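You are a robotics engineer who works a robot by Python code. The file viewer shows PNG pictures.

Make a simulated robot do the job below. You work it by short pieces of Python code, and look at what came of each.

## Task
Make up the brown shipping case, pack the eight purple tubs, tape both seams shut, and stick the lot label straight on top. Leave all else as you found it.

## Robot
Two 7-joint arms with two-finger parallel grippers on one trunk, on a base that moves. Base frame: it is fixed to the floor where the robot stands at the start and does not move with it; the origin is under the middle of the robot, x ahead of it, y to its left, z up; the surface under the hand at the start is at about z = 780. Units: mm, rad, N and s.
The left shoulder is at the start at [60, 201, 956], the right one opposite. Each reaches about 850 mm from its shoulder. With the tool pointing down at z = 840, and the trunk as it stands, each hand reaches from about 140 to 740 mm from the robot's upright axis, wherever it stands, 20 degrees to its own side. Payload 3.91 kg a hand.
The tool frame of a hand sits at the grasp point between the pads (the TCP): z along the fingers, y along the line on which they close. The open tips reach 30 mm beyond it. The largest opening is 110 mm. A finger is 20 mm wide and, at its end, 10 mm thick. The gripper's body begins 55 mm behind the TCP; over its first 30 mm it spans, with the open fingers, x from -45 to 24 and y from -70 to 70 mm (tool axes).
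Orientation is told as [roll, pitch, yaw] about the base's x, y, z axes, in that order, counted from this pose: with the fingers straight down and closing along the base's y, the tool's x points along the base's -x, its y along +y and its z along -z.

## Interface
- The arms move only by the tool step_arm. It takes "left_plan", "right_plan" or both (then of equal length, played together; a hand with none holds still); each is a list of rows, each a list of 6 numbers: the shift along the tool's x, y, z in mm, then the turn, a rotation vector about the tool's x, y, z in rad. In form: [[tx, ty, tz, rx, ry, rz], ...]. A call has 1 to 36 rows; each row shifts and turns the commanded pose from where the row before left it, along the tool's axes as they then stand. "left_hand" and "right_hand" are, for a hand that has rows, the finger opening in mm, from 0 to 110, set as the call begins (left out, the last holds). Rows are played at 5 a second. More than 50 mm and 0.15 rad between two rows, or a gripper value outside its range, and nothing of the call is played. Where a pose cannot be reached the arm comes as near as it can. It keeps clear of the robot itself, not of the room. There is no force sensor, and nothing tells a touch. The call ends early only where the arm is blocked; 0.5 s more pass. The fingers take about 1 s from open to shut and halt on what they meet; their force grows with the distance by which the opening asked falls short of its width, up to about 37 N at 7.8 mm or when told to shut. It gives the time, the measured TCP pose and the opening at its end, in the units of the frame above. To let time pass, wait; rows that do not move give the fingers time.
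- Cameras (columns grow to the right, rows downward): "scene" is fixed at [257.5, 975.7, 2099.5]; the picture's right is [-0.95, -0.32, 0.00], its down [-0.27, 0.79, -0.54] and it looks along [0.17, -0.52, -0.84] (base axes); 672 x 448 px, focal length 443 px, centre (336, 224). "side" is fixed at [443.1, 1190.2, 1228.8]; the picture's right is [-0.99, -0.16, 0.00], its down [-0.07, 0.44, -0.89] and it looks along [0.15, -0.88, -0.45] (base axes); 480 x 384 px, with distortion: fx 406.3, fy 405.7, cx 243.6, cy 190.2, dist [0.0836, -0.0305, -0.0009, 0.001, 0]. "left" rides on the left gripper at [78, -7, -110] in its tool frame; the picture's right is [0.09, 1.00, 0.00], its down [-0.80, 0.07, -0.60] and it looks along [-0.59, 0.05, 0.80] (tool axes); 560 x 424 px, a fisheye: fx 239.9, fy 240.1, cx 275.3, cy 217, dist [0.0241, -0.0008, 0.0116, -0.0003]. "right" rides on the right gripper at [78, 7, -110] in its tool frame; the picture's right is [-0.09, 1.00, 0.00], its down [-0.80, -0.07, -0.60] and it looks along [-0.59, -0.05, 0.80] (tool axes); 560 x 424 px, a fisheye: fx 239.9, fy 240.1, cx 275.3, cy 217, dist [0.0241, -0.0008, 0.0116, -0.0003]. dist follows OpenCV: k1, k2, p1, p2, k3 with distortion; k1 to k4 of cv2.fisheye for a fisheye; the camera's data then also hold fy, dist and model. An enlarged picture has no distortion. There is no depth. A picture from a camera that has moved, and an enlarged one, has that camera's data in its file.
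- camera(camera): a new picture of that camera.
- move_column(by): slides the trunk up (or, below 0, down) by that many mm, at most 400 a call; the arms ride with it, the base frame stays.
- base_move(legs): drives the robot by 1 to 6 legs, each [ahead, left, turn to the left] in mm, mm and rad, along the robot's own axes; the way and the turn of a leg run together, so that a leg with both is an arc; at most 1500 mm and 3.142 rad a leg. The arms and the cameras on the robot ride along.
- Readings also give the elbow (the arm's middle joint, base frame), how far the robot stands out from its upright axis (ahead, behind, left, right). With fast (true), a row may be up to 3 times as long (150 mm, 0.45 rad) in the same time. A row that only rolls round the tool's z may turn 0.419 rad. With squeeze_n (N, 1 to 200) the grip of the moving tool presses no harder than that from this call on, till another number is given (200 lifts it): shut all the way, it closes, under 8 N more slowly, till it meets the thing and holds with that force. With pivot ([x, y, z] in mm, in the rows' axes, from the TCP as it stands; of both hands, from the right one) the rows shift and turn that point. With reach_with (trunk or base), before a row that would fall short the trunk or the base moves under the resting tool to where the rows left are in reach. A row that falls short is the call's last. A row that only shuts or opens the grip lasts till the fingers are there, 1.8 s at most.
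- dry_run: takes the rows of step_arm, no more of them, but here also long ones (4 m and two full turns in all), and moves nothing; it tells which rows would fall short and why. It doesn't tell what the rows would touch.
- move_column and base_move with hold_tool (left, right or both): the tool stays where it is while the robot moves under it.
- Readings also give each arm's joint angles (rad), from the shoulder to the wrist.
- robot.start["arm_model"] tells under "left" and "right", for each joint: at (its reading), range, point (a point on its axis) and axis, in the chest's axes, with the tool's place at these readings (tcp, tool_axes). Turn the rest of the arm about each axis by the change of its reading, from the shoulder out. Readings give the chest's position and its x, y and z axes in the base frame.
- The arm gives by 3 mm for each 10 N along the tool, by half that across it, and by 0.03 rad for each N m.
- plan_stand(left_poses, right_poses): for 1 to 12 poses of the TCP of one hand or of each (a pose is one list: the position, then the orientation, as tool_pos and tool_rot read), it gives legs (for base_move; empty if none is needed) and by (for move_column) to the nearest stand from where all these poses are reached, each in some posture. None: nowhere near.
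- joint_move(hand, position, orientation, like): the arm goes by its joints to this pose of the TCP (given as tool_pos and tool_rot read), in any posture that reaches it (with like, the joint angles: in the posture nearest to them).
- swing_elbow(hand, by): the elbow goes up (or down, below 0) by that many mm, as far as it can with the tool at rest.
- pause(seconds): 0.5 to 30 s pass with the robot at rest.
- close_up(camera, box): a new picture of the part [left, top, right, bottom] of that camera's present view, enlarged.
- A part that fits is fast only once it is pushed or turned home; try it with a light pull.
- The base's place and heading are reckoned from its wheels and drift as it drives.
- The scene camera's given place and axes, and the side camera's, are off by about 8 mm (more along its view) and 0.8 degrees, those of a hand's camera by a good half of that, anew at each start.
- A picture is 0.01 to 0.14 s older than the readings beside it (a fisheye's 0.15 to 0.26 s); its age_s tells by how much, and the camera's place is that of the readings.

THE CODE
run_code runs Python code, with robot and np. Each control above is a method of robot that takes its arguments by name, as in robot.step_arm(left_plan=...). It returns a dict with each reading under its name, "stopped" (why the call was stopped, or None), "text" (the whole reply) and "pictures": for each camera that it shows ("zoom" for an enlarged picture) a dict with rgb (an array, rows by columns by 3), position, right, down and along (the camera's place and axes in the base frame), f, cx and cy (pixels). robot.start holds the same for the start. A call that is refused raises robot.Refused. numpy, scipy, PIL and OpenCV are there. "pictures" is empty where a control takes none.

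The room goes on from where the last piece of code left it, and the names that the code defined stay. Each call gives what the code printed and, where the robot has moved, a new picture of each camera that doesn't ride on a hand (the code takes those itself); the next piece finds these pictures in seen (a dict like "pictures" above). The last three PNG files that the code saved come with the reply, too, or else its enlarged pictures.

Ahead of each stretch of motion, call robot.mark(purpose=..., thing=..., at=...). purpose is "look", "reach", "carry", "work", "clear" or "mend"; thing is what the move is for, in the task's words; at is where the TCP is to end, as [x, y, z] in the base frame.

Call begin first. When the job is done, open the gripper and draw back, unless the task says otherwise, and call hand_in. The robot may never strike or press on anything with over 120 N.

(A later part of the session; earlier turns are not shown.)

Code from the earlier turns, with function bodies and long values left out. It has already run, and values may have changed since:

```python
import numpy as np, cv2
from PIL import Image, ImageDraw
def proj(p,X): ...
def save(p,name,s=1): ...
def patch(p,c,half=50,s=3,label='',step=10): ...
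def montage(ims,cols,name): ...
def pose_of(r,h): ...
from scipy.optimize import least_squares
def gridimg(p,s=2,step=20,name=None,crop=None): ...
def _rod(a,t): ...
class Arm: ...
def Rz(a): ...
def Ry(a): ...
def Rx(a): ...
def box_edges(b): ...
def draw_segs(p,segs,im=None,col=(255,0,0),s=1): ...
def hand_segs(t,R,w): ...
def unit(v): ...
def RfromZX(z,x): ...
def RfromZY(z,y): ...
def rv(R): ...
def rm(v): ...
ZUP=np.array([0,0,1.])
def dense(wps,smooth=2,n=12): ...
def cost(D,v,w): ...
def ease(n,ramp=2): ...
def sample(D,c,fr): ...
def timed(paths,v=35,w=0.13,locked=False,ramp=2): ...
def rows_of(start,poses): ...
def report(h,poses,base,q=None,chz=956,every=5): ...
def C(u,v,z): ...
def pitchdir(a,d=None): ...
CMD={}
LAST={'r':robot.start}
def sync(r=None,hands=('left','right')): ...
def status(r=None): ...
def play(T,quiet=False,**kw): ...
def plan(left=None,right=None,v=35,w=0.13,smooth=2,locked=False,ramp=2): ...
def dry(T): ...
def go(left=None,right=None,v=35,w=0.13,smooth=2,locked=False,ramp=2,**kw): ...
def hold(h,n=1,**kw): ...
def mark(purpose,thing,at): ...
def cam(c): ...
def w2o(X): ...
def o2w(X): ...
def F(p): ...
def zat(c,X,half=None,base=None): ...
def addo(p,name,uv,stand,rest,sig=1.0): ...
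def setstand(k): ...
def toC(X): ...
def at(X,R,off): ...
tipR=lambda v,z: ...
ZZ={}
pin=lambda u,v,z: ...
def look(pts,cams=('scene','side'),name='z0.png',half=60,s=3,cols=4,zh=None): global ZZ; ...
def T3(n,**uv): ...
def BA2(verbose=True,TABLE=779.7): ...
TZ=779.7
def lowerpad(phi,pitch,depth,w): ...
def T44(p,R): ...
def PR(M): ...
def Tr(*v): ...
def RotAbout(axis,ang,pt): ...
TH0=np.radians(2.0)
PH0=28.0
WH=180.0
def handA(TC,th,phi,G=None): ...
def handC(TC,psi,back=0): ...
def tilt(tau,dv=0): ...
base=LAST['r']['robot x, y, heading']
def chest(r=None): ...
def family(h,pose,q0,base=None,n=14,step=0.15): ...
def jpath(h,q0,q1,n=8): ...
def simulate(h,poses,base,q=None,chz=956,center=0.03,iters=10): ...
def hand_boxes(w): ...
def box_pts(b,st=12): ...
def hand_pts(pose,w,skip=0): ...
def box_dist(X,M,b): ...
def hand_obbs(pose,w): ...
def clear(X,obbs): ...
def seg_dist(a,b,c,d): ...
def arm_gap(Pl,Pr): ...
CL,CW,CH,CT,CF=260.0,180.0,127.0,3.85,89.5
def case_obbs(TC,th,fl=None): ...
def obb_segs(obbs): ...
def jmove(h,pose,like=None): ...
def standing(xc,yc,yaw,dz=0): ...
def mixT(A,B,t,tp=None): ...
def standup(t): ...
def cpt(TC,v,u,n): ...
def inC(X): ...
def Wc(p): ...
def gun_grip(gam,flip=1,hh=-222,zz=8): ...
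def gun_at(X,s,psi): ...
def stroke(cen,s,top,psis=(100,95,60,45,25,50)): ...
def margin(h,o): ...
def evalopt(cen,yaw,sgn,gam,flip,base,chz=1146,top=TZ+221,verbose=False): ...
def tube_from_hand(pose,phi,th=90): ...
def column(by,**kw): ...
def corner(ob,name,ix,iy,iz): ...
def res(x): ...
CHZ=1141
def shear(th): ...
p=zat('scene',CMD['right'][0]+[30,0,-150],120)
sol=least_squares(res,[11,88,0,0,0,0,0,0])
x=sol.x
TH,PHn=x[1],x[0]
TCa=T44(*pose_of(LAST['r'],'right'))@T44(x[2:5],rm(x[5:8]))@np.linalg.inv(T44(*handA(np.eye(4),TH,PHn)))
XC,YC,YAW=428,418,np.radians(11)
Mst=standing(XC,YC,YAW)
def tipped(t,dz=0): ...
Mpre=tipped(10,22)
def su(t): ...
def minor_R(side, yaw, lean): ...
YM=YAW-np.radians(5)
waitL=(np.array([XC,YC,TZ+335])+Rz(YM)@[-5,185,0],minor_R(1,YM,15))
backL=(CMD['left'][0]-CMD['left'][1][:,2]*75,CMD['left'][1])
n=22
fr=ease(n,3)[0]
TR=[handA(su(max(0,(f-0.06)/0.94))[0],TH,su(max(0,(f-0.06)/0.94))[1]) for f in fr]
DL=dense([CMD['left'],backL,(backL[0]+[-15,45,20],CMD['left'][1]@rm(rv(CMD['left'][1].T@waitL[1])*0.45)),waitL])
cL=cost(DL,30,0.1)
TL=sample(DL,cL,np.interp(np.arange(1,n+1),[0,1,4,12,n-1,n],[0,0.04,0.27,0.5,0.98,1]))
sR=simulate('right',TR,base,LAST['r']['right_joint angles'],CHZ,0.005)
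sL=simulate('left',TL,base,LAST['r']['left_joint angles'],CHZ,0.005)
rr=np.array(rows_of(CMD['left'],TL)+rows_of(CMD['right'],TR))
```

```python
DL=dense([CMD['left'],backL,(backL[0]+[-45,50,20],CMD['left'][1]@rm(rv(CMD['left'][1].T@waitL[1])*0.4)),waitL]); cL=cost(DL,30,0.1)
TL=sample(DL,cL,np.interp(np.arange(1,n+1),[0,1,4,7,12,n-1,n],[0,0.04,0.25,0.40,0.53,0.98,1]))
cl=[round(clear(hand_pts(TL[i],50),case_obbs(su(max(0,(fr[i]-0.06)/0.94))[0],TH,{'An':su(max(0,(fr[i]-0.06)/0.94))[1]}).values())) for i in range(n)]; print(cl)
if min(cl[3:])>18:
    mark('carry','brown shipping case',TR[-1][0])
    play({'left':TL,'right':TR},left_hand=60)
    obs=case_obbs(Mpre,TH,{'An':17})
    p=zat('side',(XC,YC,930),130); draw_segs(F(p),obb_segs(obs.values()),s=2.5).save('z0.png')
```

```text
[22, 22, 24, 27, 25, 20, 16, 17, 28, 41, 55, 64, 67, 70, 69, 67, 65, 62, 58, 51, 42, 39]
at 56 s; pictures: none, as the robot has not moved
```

```python
DL=dense([CMD['left'],backL,(backL[0]+[-55,62,20],CMD['left'][1]@rm(rv(CMD['left'][1].T@waitL[1])*0.4)),waitL]); cL=cost(DL,30,0.1)
TL=sample(DL,cL,np.interp(np.arange(1,n+1),[0,1,4,7,12,n-1,n],[0,0.05,0.29,0.45,0.56,0.98,1]))
cl=[round(clear(hand_pts(TL[i],50),case_obbs(su(max(0,(fr[i]-0.06)/0.94))[0],TH,{'An':su(max(0,(fr[i]-0.06)/0.94))[1]}).values())) for i in range(n)]; print(cl)
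sL=simulate('left',TL,base,LAST['r']['left_joint angles'],CHZ,0.005); print(margin('left',sL).round(2))
if min(cl[3:])>18:
    mark('carry','brown shipping case',TR[-1][0])
    play({'left':TL,'right':TR},left_hand=60)
    obs=case_obbs(Mpre,TH,{'An':17})
    p=zat('side',(XC,YC,930),130); draw_segs(F(p),obb_segs(obs.values()),s=2.5).save('z0.png')
```

```text
[22, 21, 31, 38, 34, 28, 23, 24, 35, 44, 54, 64, 67, 67, 67, 65, 63, 61, 57, 51, 42, 39]
[0.35 1.33 0.57 0.36 2.15 0.77 1.41]
left pos [ 403.3  599.8 1113.6] err [-0.4 -1.7 -1.1] rot err [-0.     0.002 -0.003] w 59.9 q [ 0.29  0.73  0.91  1.51 -0.7   1.24 -0.72] elbow [ 180.  870. 1358.]
right pos [ 493.6  429.5 1141.8] err [-1.3  0.1 -2.2] rot err [-0.     0.001 -0.001] w 2.5 q [-0.2   0.97  0.3   0.74 -0.52  1.71 -1.35] elbow [ 229.  306. 1340.]
t 62.1 base [-98.5, 525.1, -0.007] chest [-99.0, 525.1, 1141.2]
at 62 s; pictures: scene, side, z0.png
```

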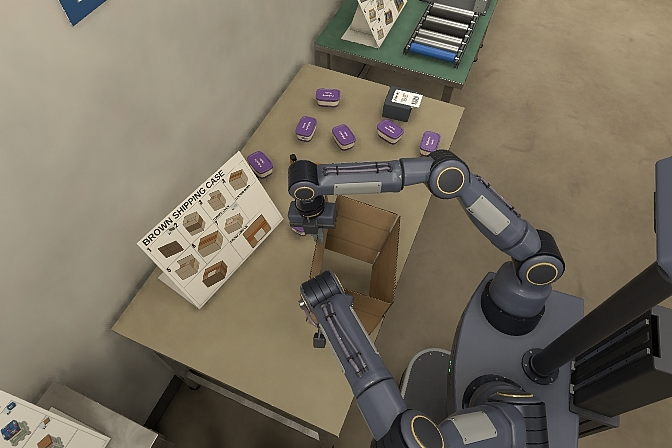

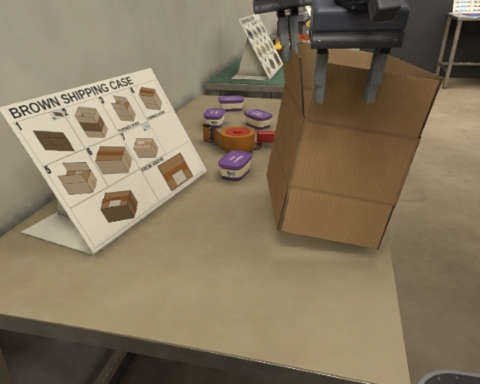

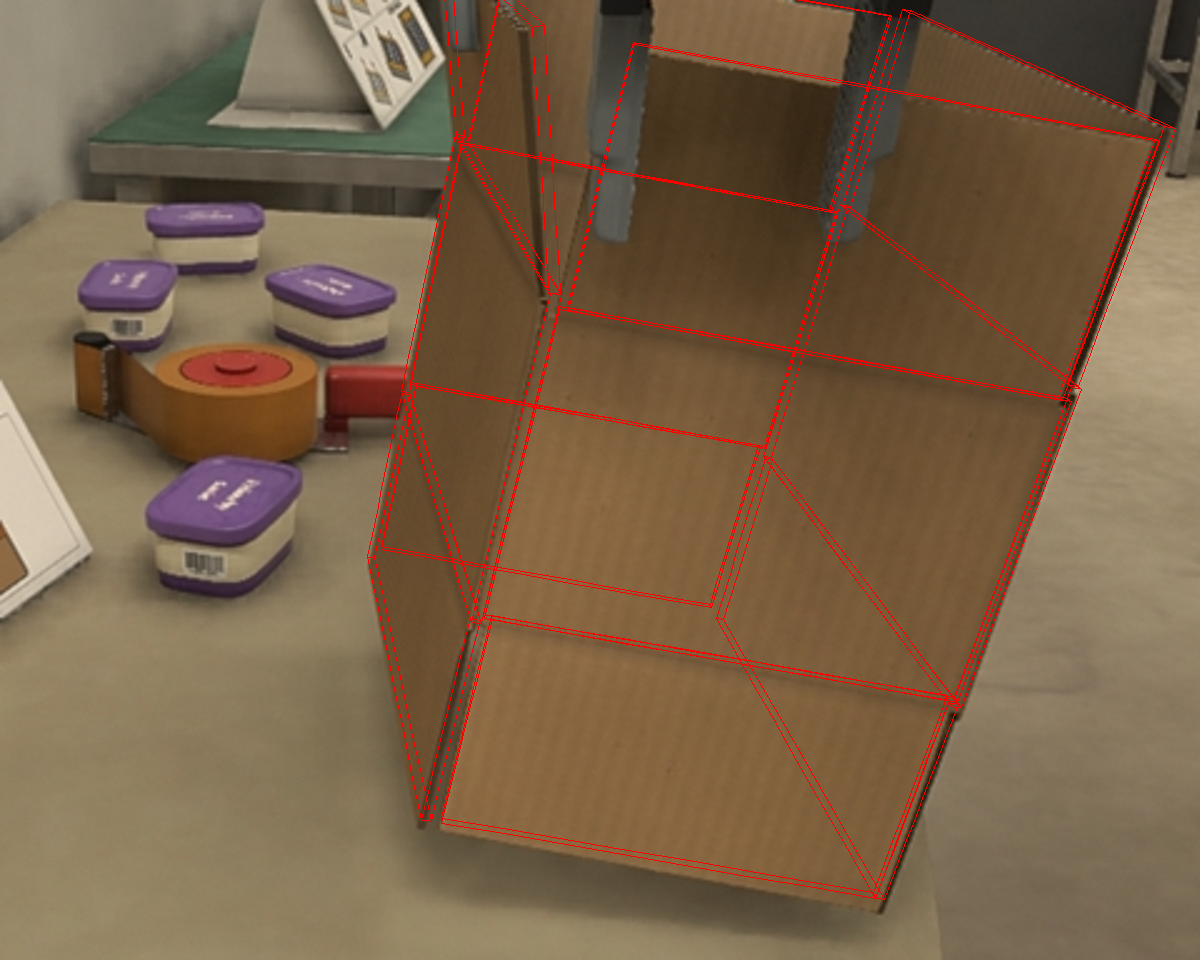

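```python
XC=442; Mst=standing(XC,YC,YAW)
W=[handA(tipped(10,3),TH,17)]+[handA(tipped(t,2.5),TH,7+t) for t in(7,4,2,0)]
T=plan(right=W,v=14,smooth=1)
sR=simulate('right',T['right'],base,LAST['r']['right_joint angles'],CHZ,0.005); print(sR[-1][0].round(2),sR[-1][1])
mark('carry','brown shipping case',W[-1][0])
play(T,quiet=True)
mark('clear','brown shipping case',W[-1][0]+[0,0,50])
hold('right',1,right_hand=60)
obs=case_obbs(Mst,TH,{'An':11})
p=zat('side',(XC,YC,930),130); draw_segs(F(p),obb_segs(obs.values()),s=2.5).save('z0.png')
p=zat('scene',(XC,YC,1000),90); draw_segs(F(p),obb_segs(obs.values()),s=2).save('z1.png')
```

```text
[-0.25  1.33  0.24  0.15 -0.55  1.88 -1.52] 1.6196257761382465e-05
left pos [ 403.3  600.  1113.6] err [-0.4 -1.5 -1.1] rot err [-0.     0.002 -0.003] w 59.9 q [ 0.29  0.73  0.91  1.51 -0.7   1.24 -0.72] elbow [ 180.  870. 1358.]
right pos [ 548.3  438.7 1096. ] err [-0.2  1.6 -0.3] rot err [-0.003  0.006  0.002] w 59.5 q [-0.24  1.3   0.26  0.22 -0.56  1.86 -1.5 ] elbow [ 271.  362. 1252.]
t 65.2 base [-98.5, 525.2, -0.007] chest [-98.9, 525.2, 1141.2]
at 65 s; pictures: scene, side, z0.png, z1.png
```

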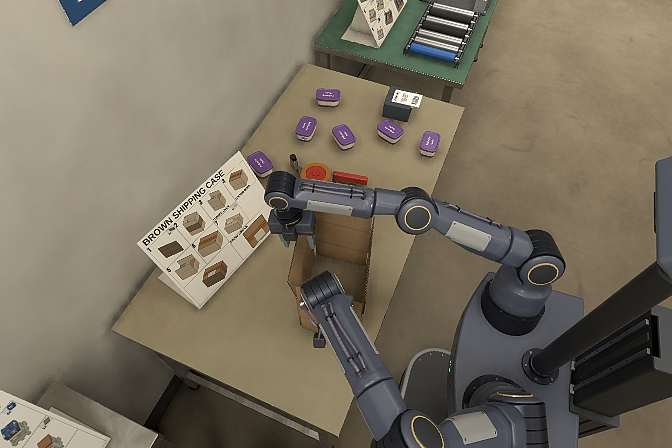

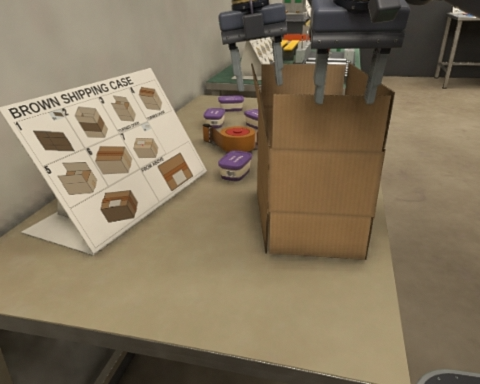

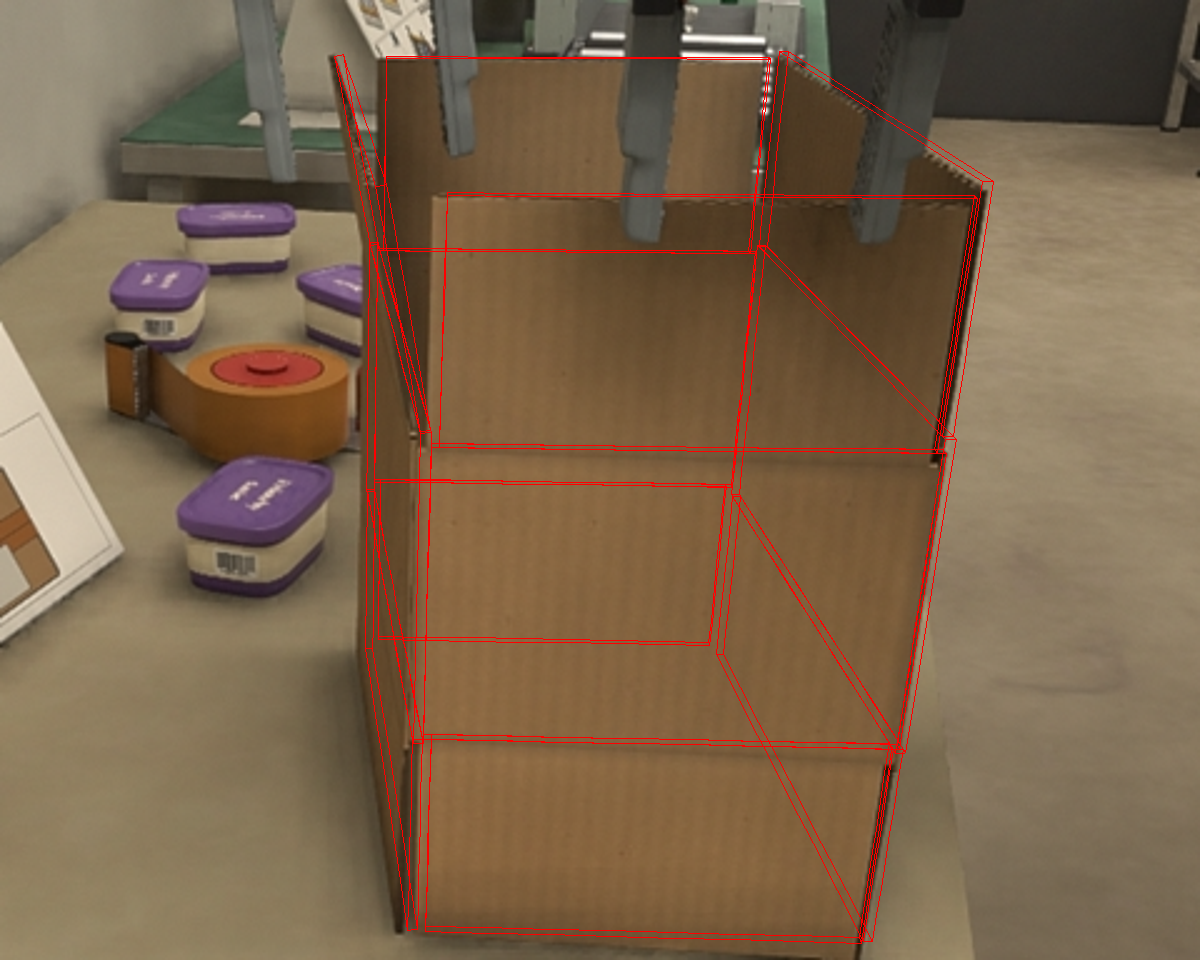

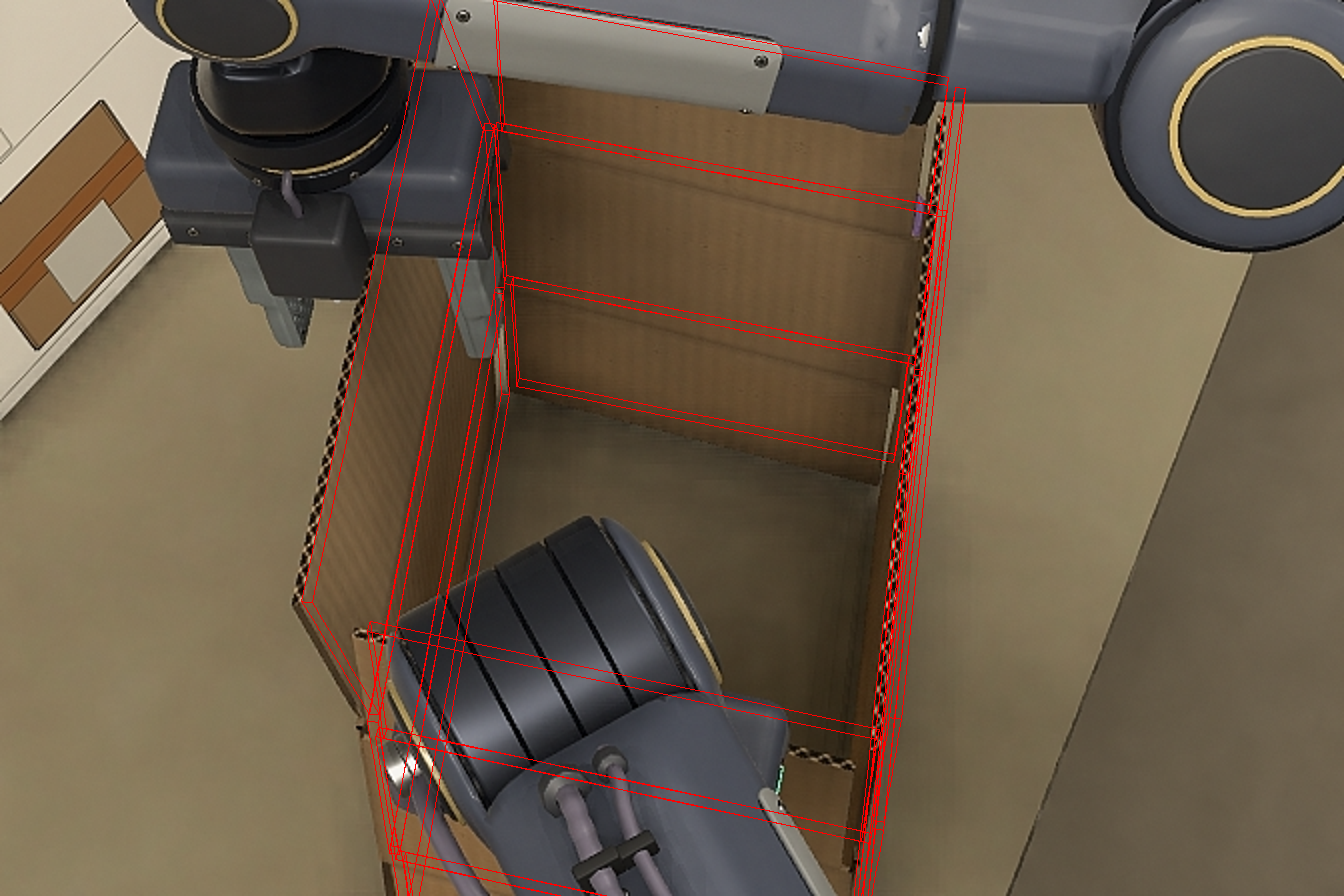

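```python
waitR=(np.array([XC,YC,TZ+335])+Rz(YM)@[0,-185,0],minor_R(-1,YM,15))
p0,R0_=CMD['right']; Rm=Rz(YAW)@Ry(-np.radians(16))@Rz(-YAW)@R0_
up=(p0+Rz(YAW)@[-9,-10,48],Rm)
mid=(np.array([XC,YC,TZ+372])+Rz(YM)@[15,-150,0],minor_R(-1,YM,12))
T=plan(right=[up,mid,waitR],v=32)
sR=simulate('right',T['right'],base,LAST['r']['right_joint angles'],CHZ,0.005); print([round(s[1]) for s in sR],sR[-1][0].round(2))
print([round(clear(hand_pts(p,60),obs.values())) for p in T['right']])
mark('reach','end flaps of the case',waitR[0])
play(T)
p=zat('scene',(XC,YC,1000),90); draw_segs(F(p),obb_segs(obs.values()),s=2).save('z1.png')
Lp=cam('left'); Rp_=cam('right')
montage([draw_segs(F(q),obb_segs(obs.values()),s=1.3) for q in(Lp,Rp_)],2,'z0.png')
```

```text
[0, 0, 0, 0, 0, 0, 0, 0, 0, 0, 0] [ 0.32  0.69  0.34  1.09 -0.31  1.43 -1.68]
[25, 24, 29, 31, 36, 42, 34, 33, 29, 31, 35]
left pos [ 403.9  599.2 1114. ] err [ 0.2 -2.3 -0.7] rot err [-0.     0.002 -0.003] w 59.9 q [ 0.29  0.73  0.91  1.51 -0.7   1.24 -0.72] elbow [ 180.  870. 1358.]
right pos [ 461.4  234.7 1113.4] err [ 0.1  0.7 -1.3] rot err [-0.004  0.002  0.003] w 59.5 q [ 0.34  0.69  0.39  1.1  -0.34  1.43 -1.66] elbow [ 157.  162. 1360.]
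t 68.6 base [-98.5, 525.2, -0.007] chest [-99.2, 524.6, 1141.1]
at 69 s; pictures: scene, side, z1.png, z0.png
```

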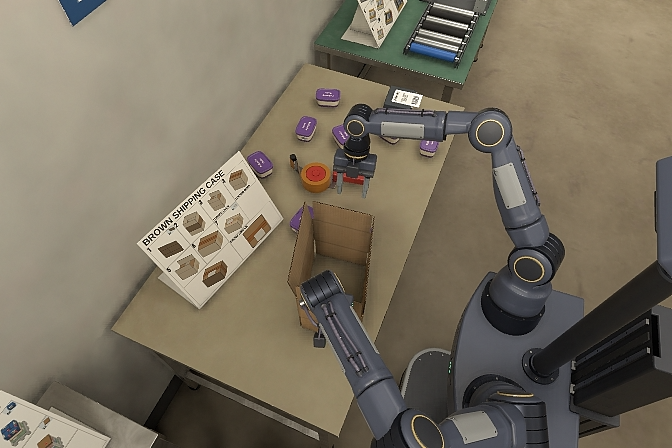

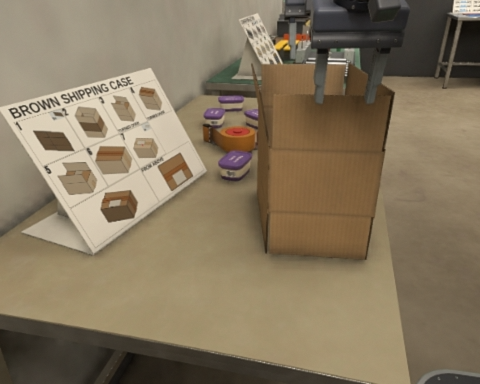

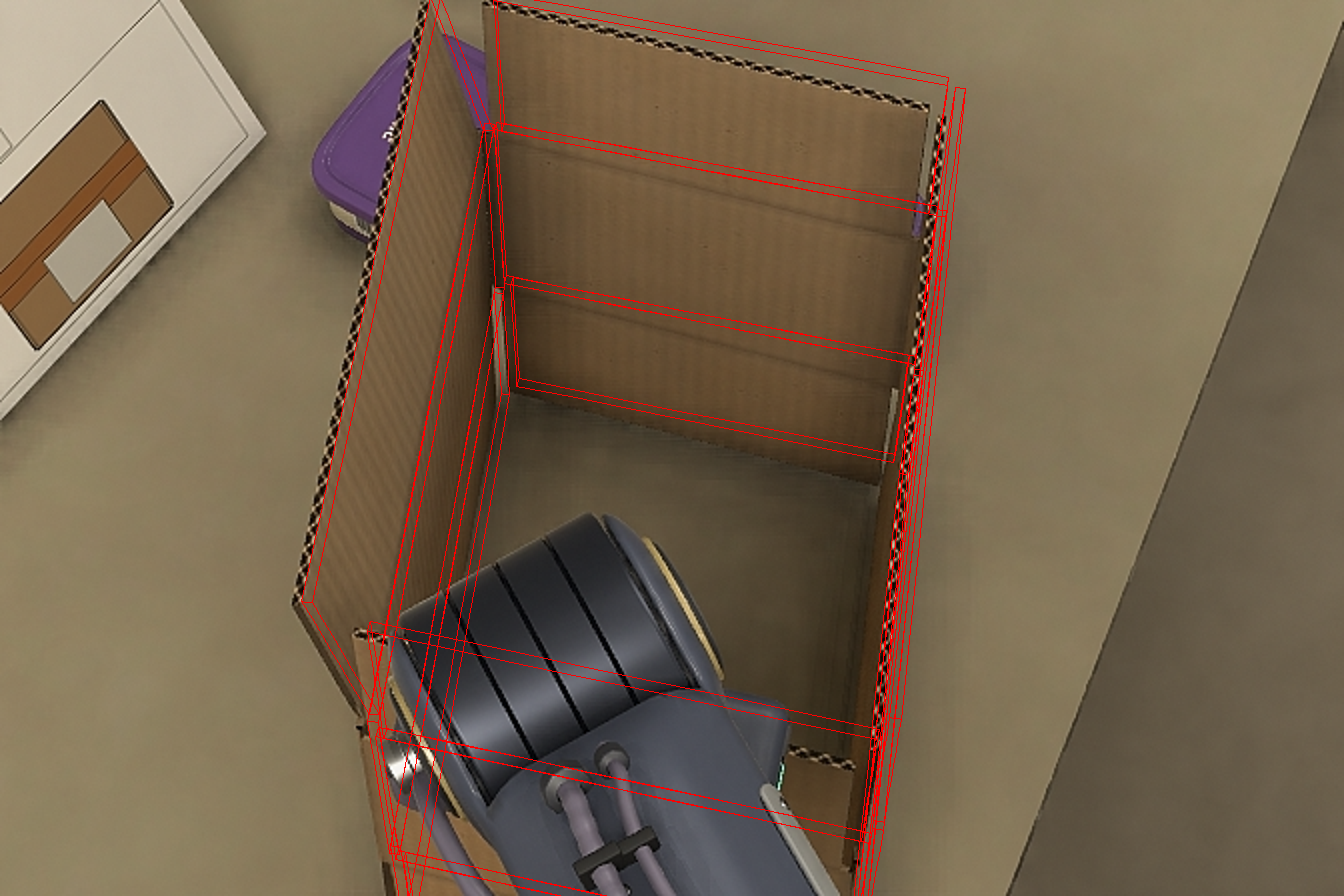

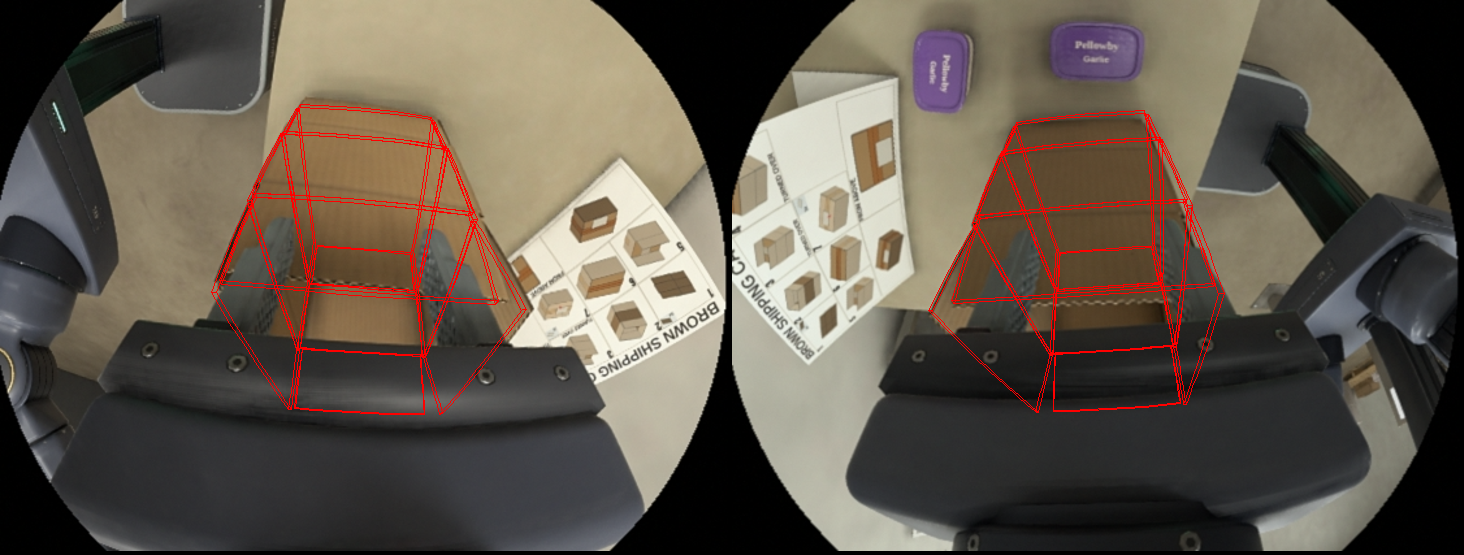

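```python
def look2(items,obs,name='z0.png',half=60,s=3,cols=4,zh=None):
    global ZL
    B={}; ims=[]; ZL=[]
    for i,(c,k) in enumerate(items):
        if c not in B: B[c]=cam(c)
        X=corner(obs,*k); p=zat(c,X,zh,B[c]); uv=proj(F(p),X); ZL.append((p,k))
        im=patch(p,uv,half,s,f'{i} {c} {k}'); d=ImageDraw.Draw(im); m=im.width/2; d.ellipse([m-3,m-3,m+3,m+3],outline=(255,0,0)); ims.append(im)
    montage(ims,cols,name)
look2([('scene',('Dn',0,0,1)),('scene',('Dn',0,1,1)),('scene',('Bn',0,0,1)),('scene',('Bn',0,1,1)),('scene',('An',0,1,1)),('side',('Bn',0,0,1)),('side',('Bn',0,1,1)),('side',('Bf',1,0,1)),('side',('Bf',1,1,1)),('side',('Dn',0,1,0)),('right',('Dn',0,1,1)),('right',('Df',1,0,1))],obs)
```

```text
at 69 s; pictures: z0.png
```

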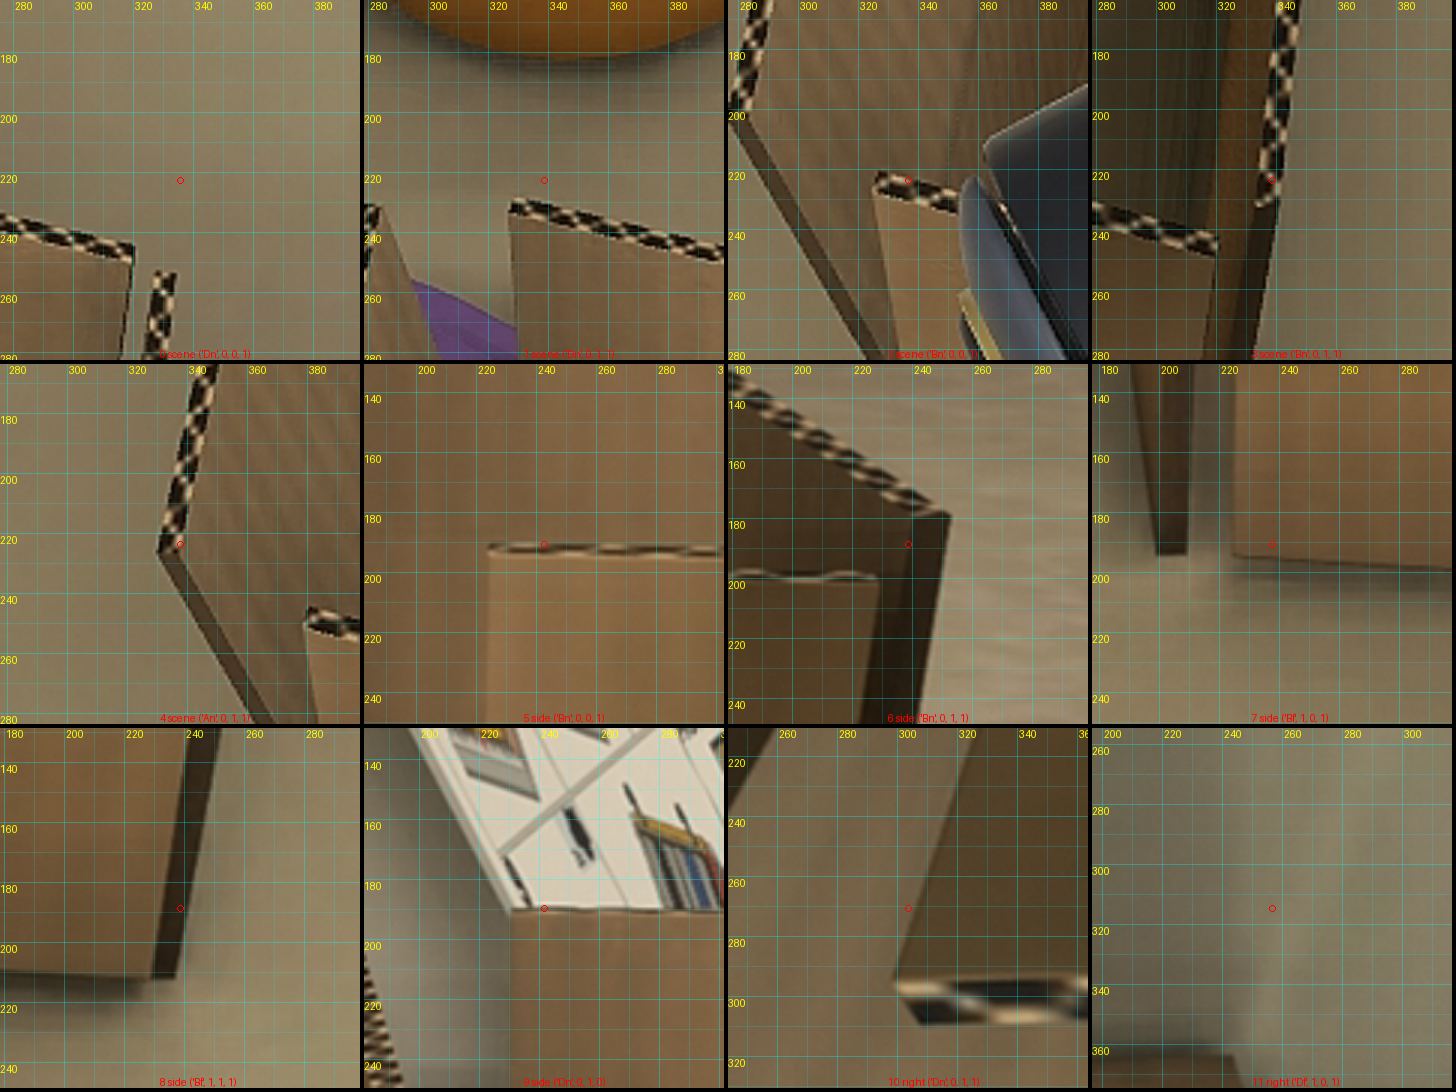

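```python
def standing(xc,yc,yaw,dz=0,th=None):
    th=TH if th is None else th
    cen=np.array([153.65,306.6-90*np.cos(np.radians(th)),3.85+90*np.sin(np.radians(th))])
    R=Rz(yaw)@np.stack([[0,0,-1.],[0,1,0],[1,0,0]],1); return T44(np.array([xc,yc,TZ+153.15+dz])-R@cen,R)
def fitcase(clicks,x0,flaps={},fixed={}):
    keys=list(flaps)
    def mk(x): return case_obbs(standing(x[0],x[1],np.radians(x[2]),x[4],x[3]),x[3],{**fixed,**dict(zip(keys,x[5:]))})
    def r(x):
        ob=mk(x); return np.concatenate([proj(F(ZL[i][0]),corner(ob,*ZL[i][1]))-uv for i,uv in clicks.items()]+[[x[4]/2],(x[5:]-np.array([flaps[k] for k in keys]))/10])
    s=least_squares(r,list(x0)+[0]+[flaps[k] for k in keys]); print(s.x[:5].round(2),dict(zip(keys,s.x[5:].round(1))),r(s.x).round(1)); return s.x,mk(s.x)
xs,obs=fitcase({0:(321,244.5),1:(328.5,228),2:(325,226),3:(319,248.5),4:(328.5,226.5),5:(223.5,194),6:(228.5,202.5),7:(224.5,194),8:(229,212.5),9:(231,191.5),10:(295.5,295)},(XC,YC,11,82),{'An':11,'Bn':0,'Dn':0,'Bf':0})
```

```text
[445.23 425.43  10.73  81.99   0.4 ] {'An': np.float64(10.3), 'Bn': np.float64(0.0), 'Dn': np.float64(-1.7), 'Bf': np.float64(-0.2)} [ 1.5  1.8  0.3  2.1 -1.2  0.7  1.3 -0.3  0.  -0.2 -0.4 -1.1  1.9 -1.2 -2.4  0.4  0.3 -0.7  0.1  1.1 -0.8 -0.8  0.2 -0.1  0.  -0.2 -0. ]
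at 69 s; pictures: none, as the robot has not moved
```

```python
def minor_pose(side,wallc,yaw,f,zh,lean=15,r_in=70):
    """two fingertips on the outer face of an end flap folded by f; wallc = xy of its hinge's middle"""
    o=Rz(yaw)@np.array([0,side,0.]); R=minor_R(side,yaw,lean); fr=np.radians(f)
    r,xo=(r_in,-10) if f<=90-lean else (r_in-20,10)
    P=np.array([wallc[0],wallc[1],zh])+o*(-r*np.sin(fr)+CT*np.cos(fr))+ZUP*(r*np.cos(fr)+CT*np.sin(fr))
    return at(P,R,(xo,0,30))
cx,cy=xs[0],xs[1]; YL=np.radians(xs[2]); YS=np.radians(xs[2]+xs[3]-90); YF=np.radians(5); ZH=TZ+213.2
def mp(side,f,lean=15):
    t=np.clip((f-4)/34,0,1); yl=YL+(YF-0.008-YL)*t; ys=YS+(YF-YS)*t
    return minor_pose(side,np.array([cx,cy,0])+Rz(yl)@[0,side*130,0],ys,f,ZH,lean)
fs=[-9,0,8,16,24,32,40,48]
P={h:dense([CMD[h],mp(s,-9)],0) for h,s in(('left',1),('right',-1))}
mark('reach','end flaps of the case',mp(1,-9)[0])
T1=timed(P,v=22)
CMD_=dict(CMD)
P2={h:dense([mp(s,f) for f in fs],0) for h,s in(('left',1),('right',-1))}
T2=timed(P2,v=11,locked=True,ramp=1)
print(min(clear(hand_pts(p,60),obs.values()) for h in T1 for p in T1[h]))
play(T1,quiet=True)
mark('work','end flaps of the case',mp(1,48)[0])
play(T2)
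ob2=case_obbs(standing(cx,cy,YF,0,90),90,{'An':10,'Bn':-48,'Dn':-48})
p=zat('scene',(cx,cy,1000),90); draw_segs(F(p),obb_segs(ob2.values()),s=2).save('z1.png')
Lp=cam('left'); Rp_=cam('right')
montage([draw_segs(F(q),obb_segs([ob2[k] for k in('An','Bn','Cn','Dn')]),s=1.3) for q in(Lp,Rp_)],2,'z0.png')
```

```text
10.887211802939714
left pos [ 437.6  524.3 1070.2] err [-0.1  1.2  1.2] rot err [ 0.01   0.005 -0.01 ] w 59.6 q [ 0.09  0.95  0.82  1.33 -0.79  1.22 -0.66] elbow [ 236.  816. 1318.]
right pos [ 451.   326.4 1069.3] err [-1.7 -1.3  0.3] rot err [-0.006  0.    -0.01 ] w 59.5 q [ 0.22  0.71  0.38  1.31 -0.36  1.21 -1.44] elbow [ 170.  190. 1364.]
t 72.2 base [-98.4, 525.2, -0.007] chest [-99.5, 524.9, 1140.9]
at 72 s; pictures: scene, side, z1.png, z0.png
```

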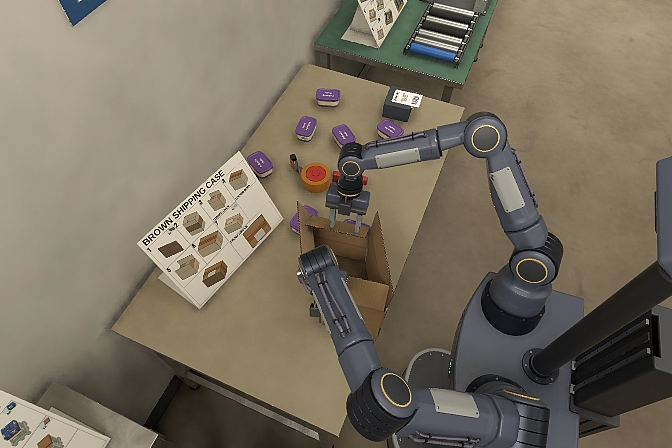

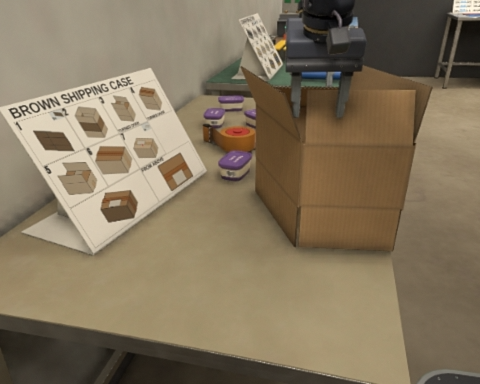

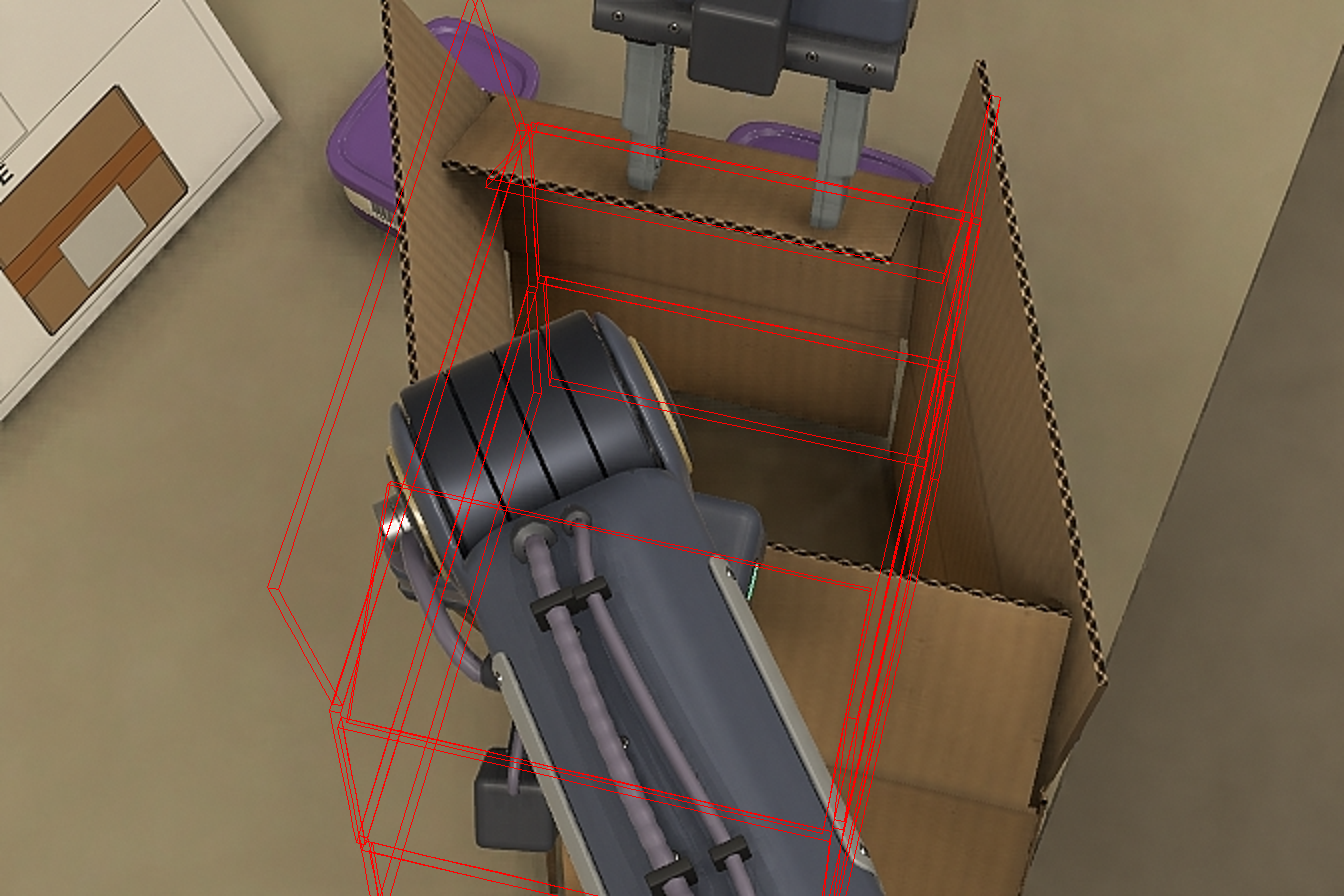

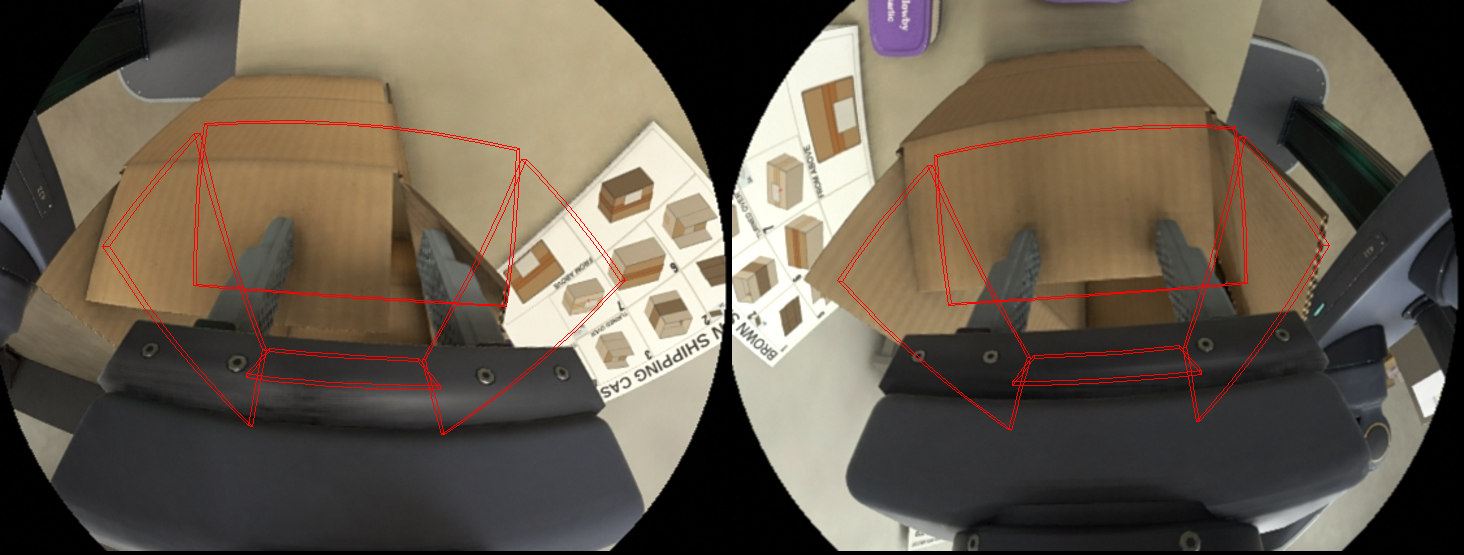

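```python
S=cam('scene'); D=cam('side')
a=zat('scene',(cx-20,cy,960),90,S); b=zat('side',(cx-20,cy+100,930),130,D)
gridimg(a,2,20,'z0.png'); gridimg(b,2.5,20,'z1.png'); Za,Zb=a,b
Lp=cam('left'); gridimg(Lp,2,20,'z2.png')
```

```text
at 72 s; pictures: z0.png, z1.png, z2.png
```

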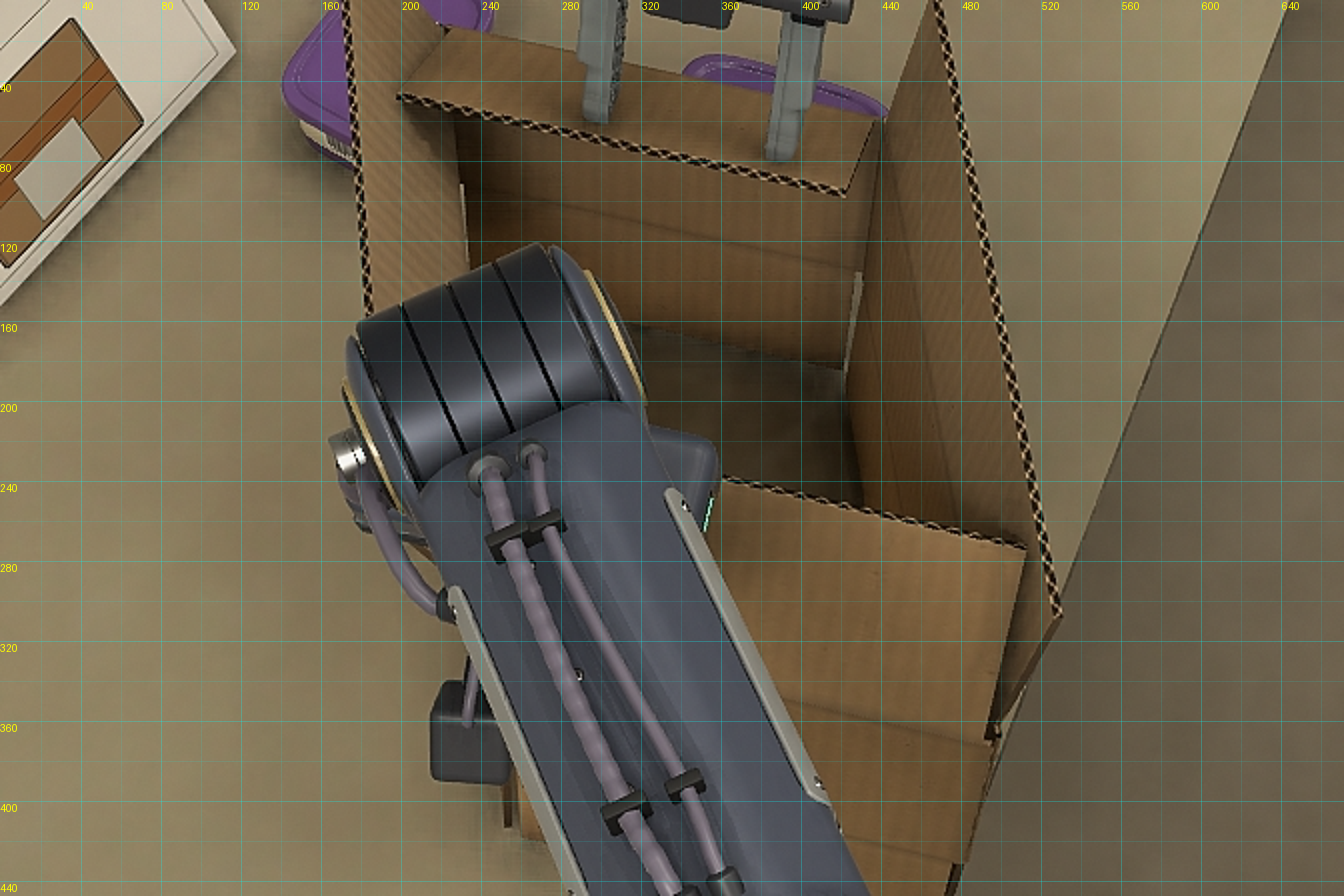

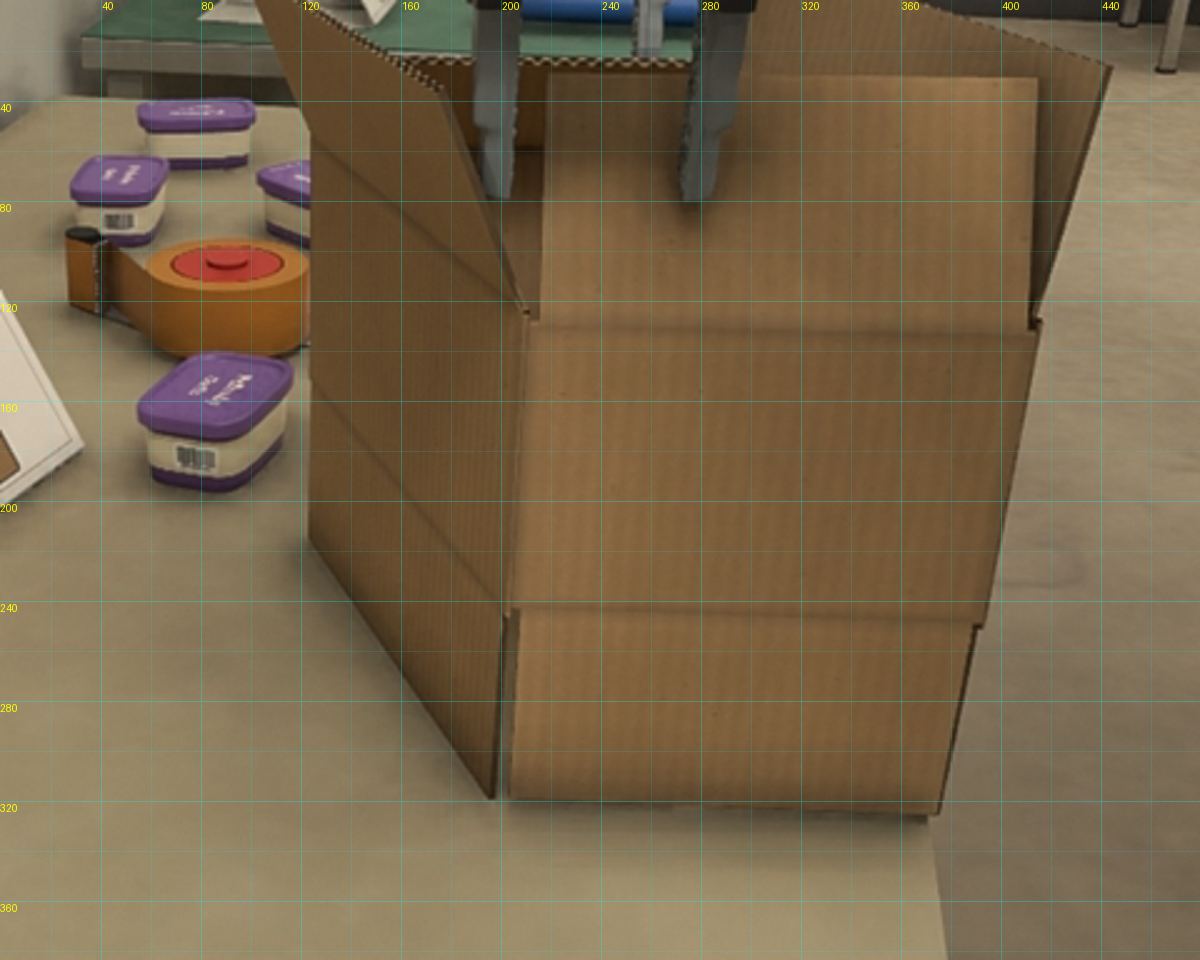

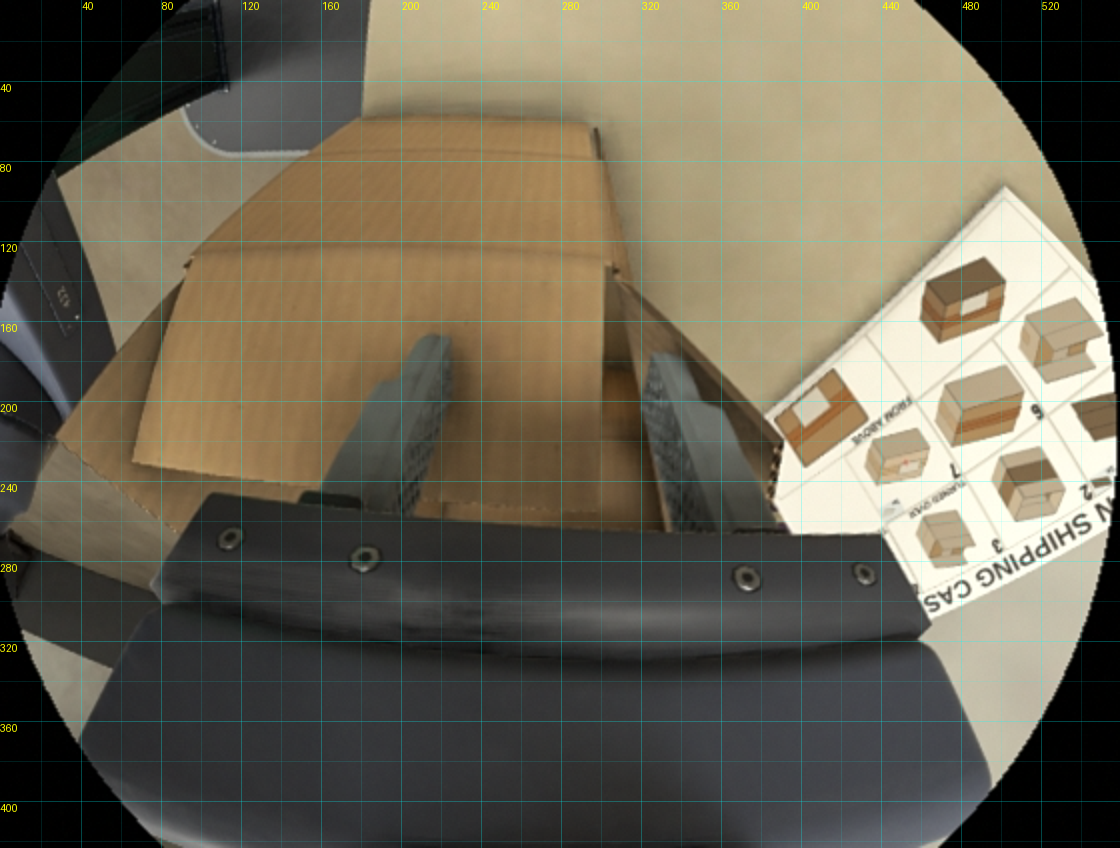

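```python
ZL=[(Za,('Dn',0,1,0)),(Za,('Dn',0,0,0)),(Za,('Bn',0,1,1)),(Za,('Cn',0,0,1)),(Zb,('Bn',0,0,1)),(Zb,('Bn',0,1,1)),(Zb,('Bf',1,0,1)),(Zb,('Bf',1,1,1)),(Zb,('Cn',0,0,1)),(Zb,('An',0,1,1)),(Zb,('Af',1,1,1)),(Zb,('Af',1,0,1)),(Zb,('Bn',1,0,1)),(Zb,('Bn',1,1,1)),(Za,('Dn',1,1,1)),(Za,('Dn',1,0,1))]
xs,obs=fitcase({0:(198,50),1:(422,98),2:(512.5,274),3:(530.5,308),4:(218,29),5:(414.5,31),6:(203,318.5),7:(375,325),8:(444,26.5),9:(174.5,36),10:(194.5,319),11:(123,215.5),12:(214.5,128),13:(411,131),14:(223,13.5),15:(435,57)},(420,420,22,68),{'An':20,'Bn':-45,'Dn':-40,'Bf':0,'Cn':15,'Af':0})
for h in('left','right'):
    X=hand_pts(pose_of(LAST['r'],h),60); print(h,{k:round(box_dist(X,*obs[k]),1) for k in('An','Bn','Cn','Dn')})
draw_segs(F(Za),obb_segs(obs.values()),s=2).save('z0.png')
```

```text
[423.4  405.42  25.06  70.11   0.82] {'An': np.float64(22.3), 'Bn': np.float64(-25.8), 'Dn': np.float64(-51.8), 'Bf': np.float64(-1.7), 'Cn': np.float64(6.8), 'Af': np.float64(-0.3)} [-2.1  0.5  0.1 -0.7 -0.4 -0.2 -0.7  1.6 -0.3 -0.1 -0.1 -0.4 -0.4  0.7 -0.9 -0.2  1.2 -0.1  0.7  1.2  0.9  1.6 -0.8 -0.2  0.7 -0.   0.4  0.2  0.8 -1.7  1.3
 -2.   0.4  0.2  1.9 -1.2 -0.2 -0.8 -0. ]
left {'An': 0.2, 'Bn': -1.6, 'Cn': 108.2, 'Dn': 151.5}
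right {'An': 63.2, 'Bn': 149.9, 'Cn': 35.0, 'Dn': -1.3}
at 72 s; pictures: z0.png
```

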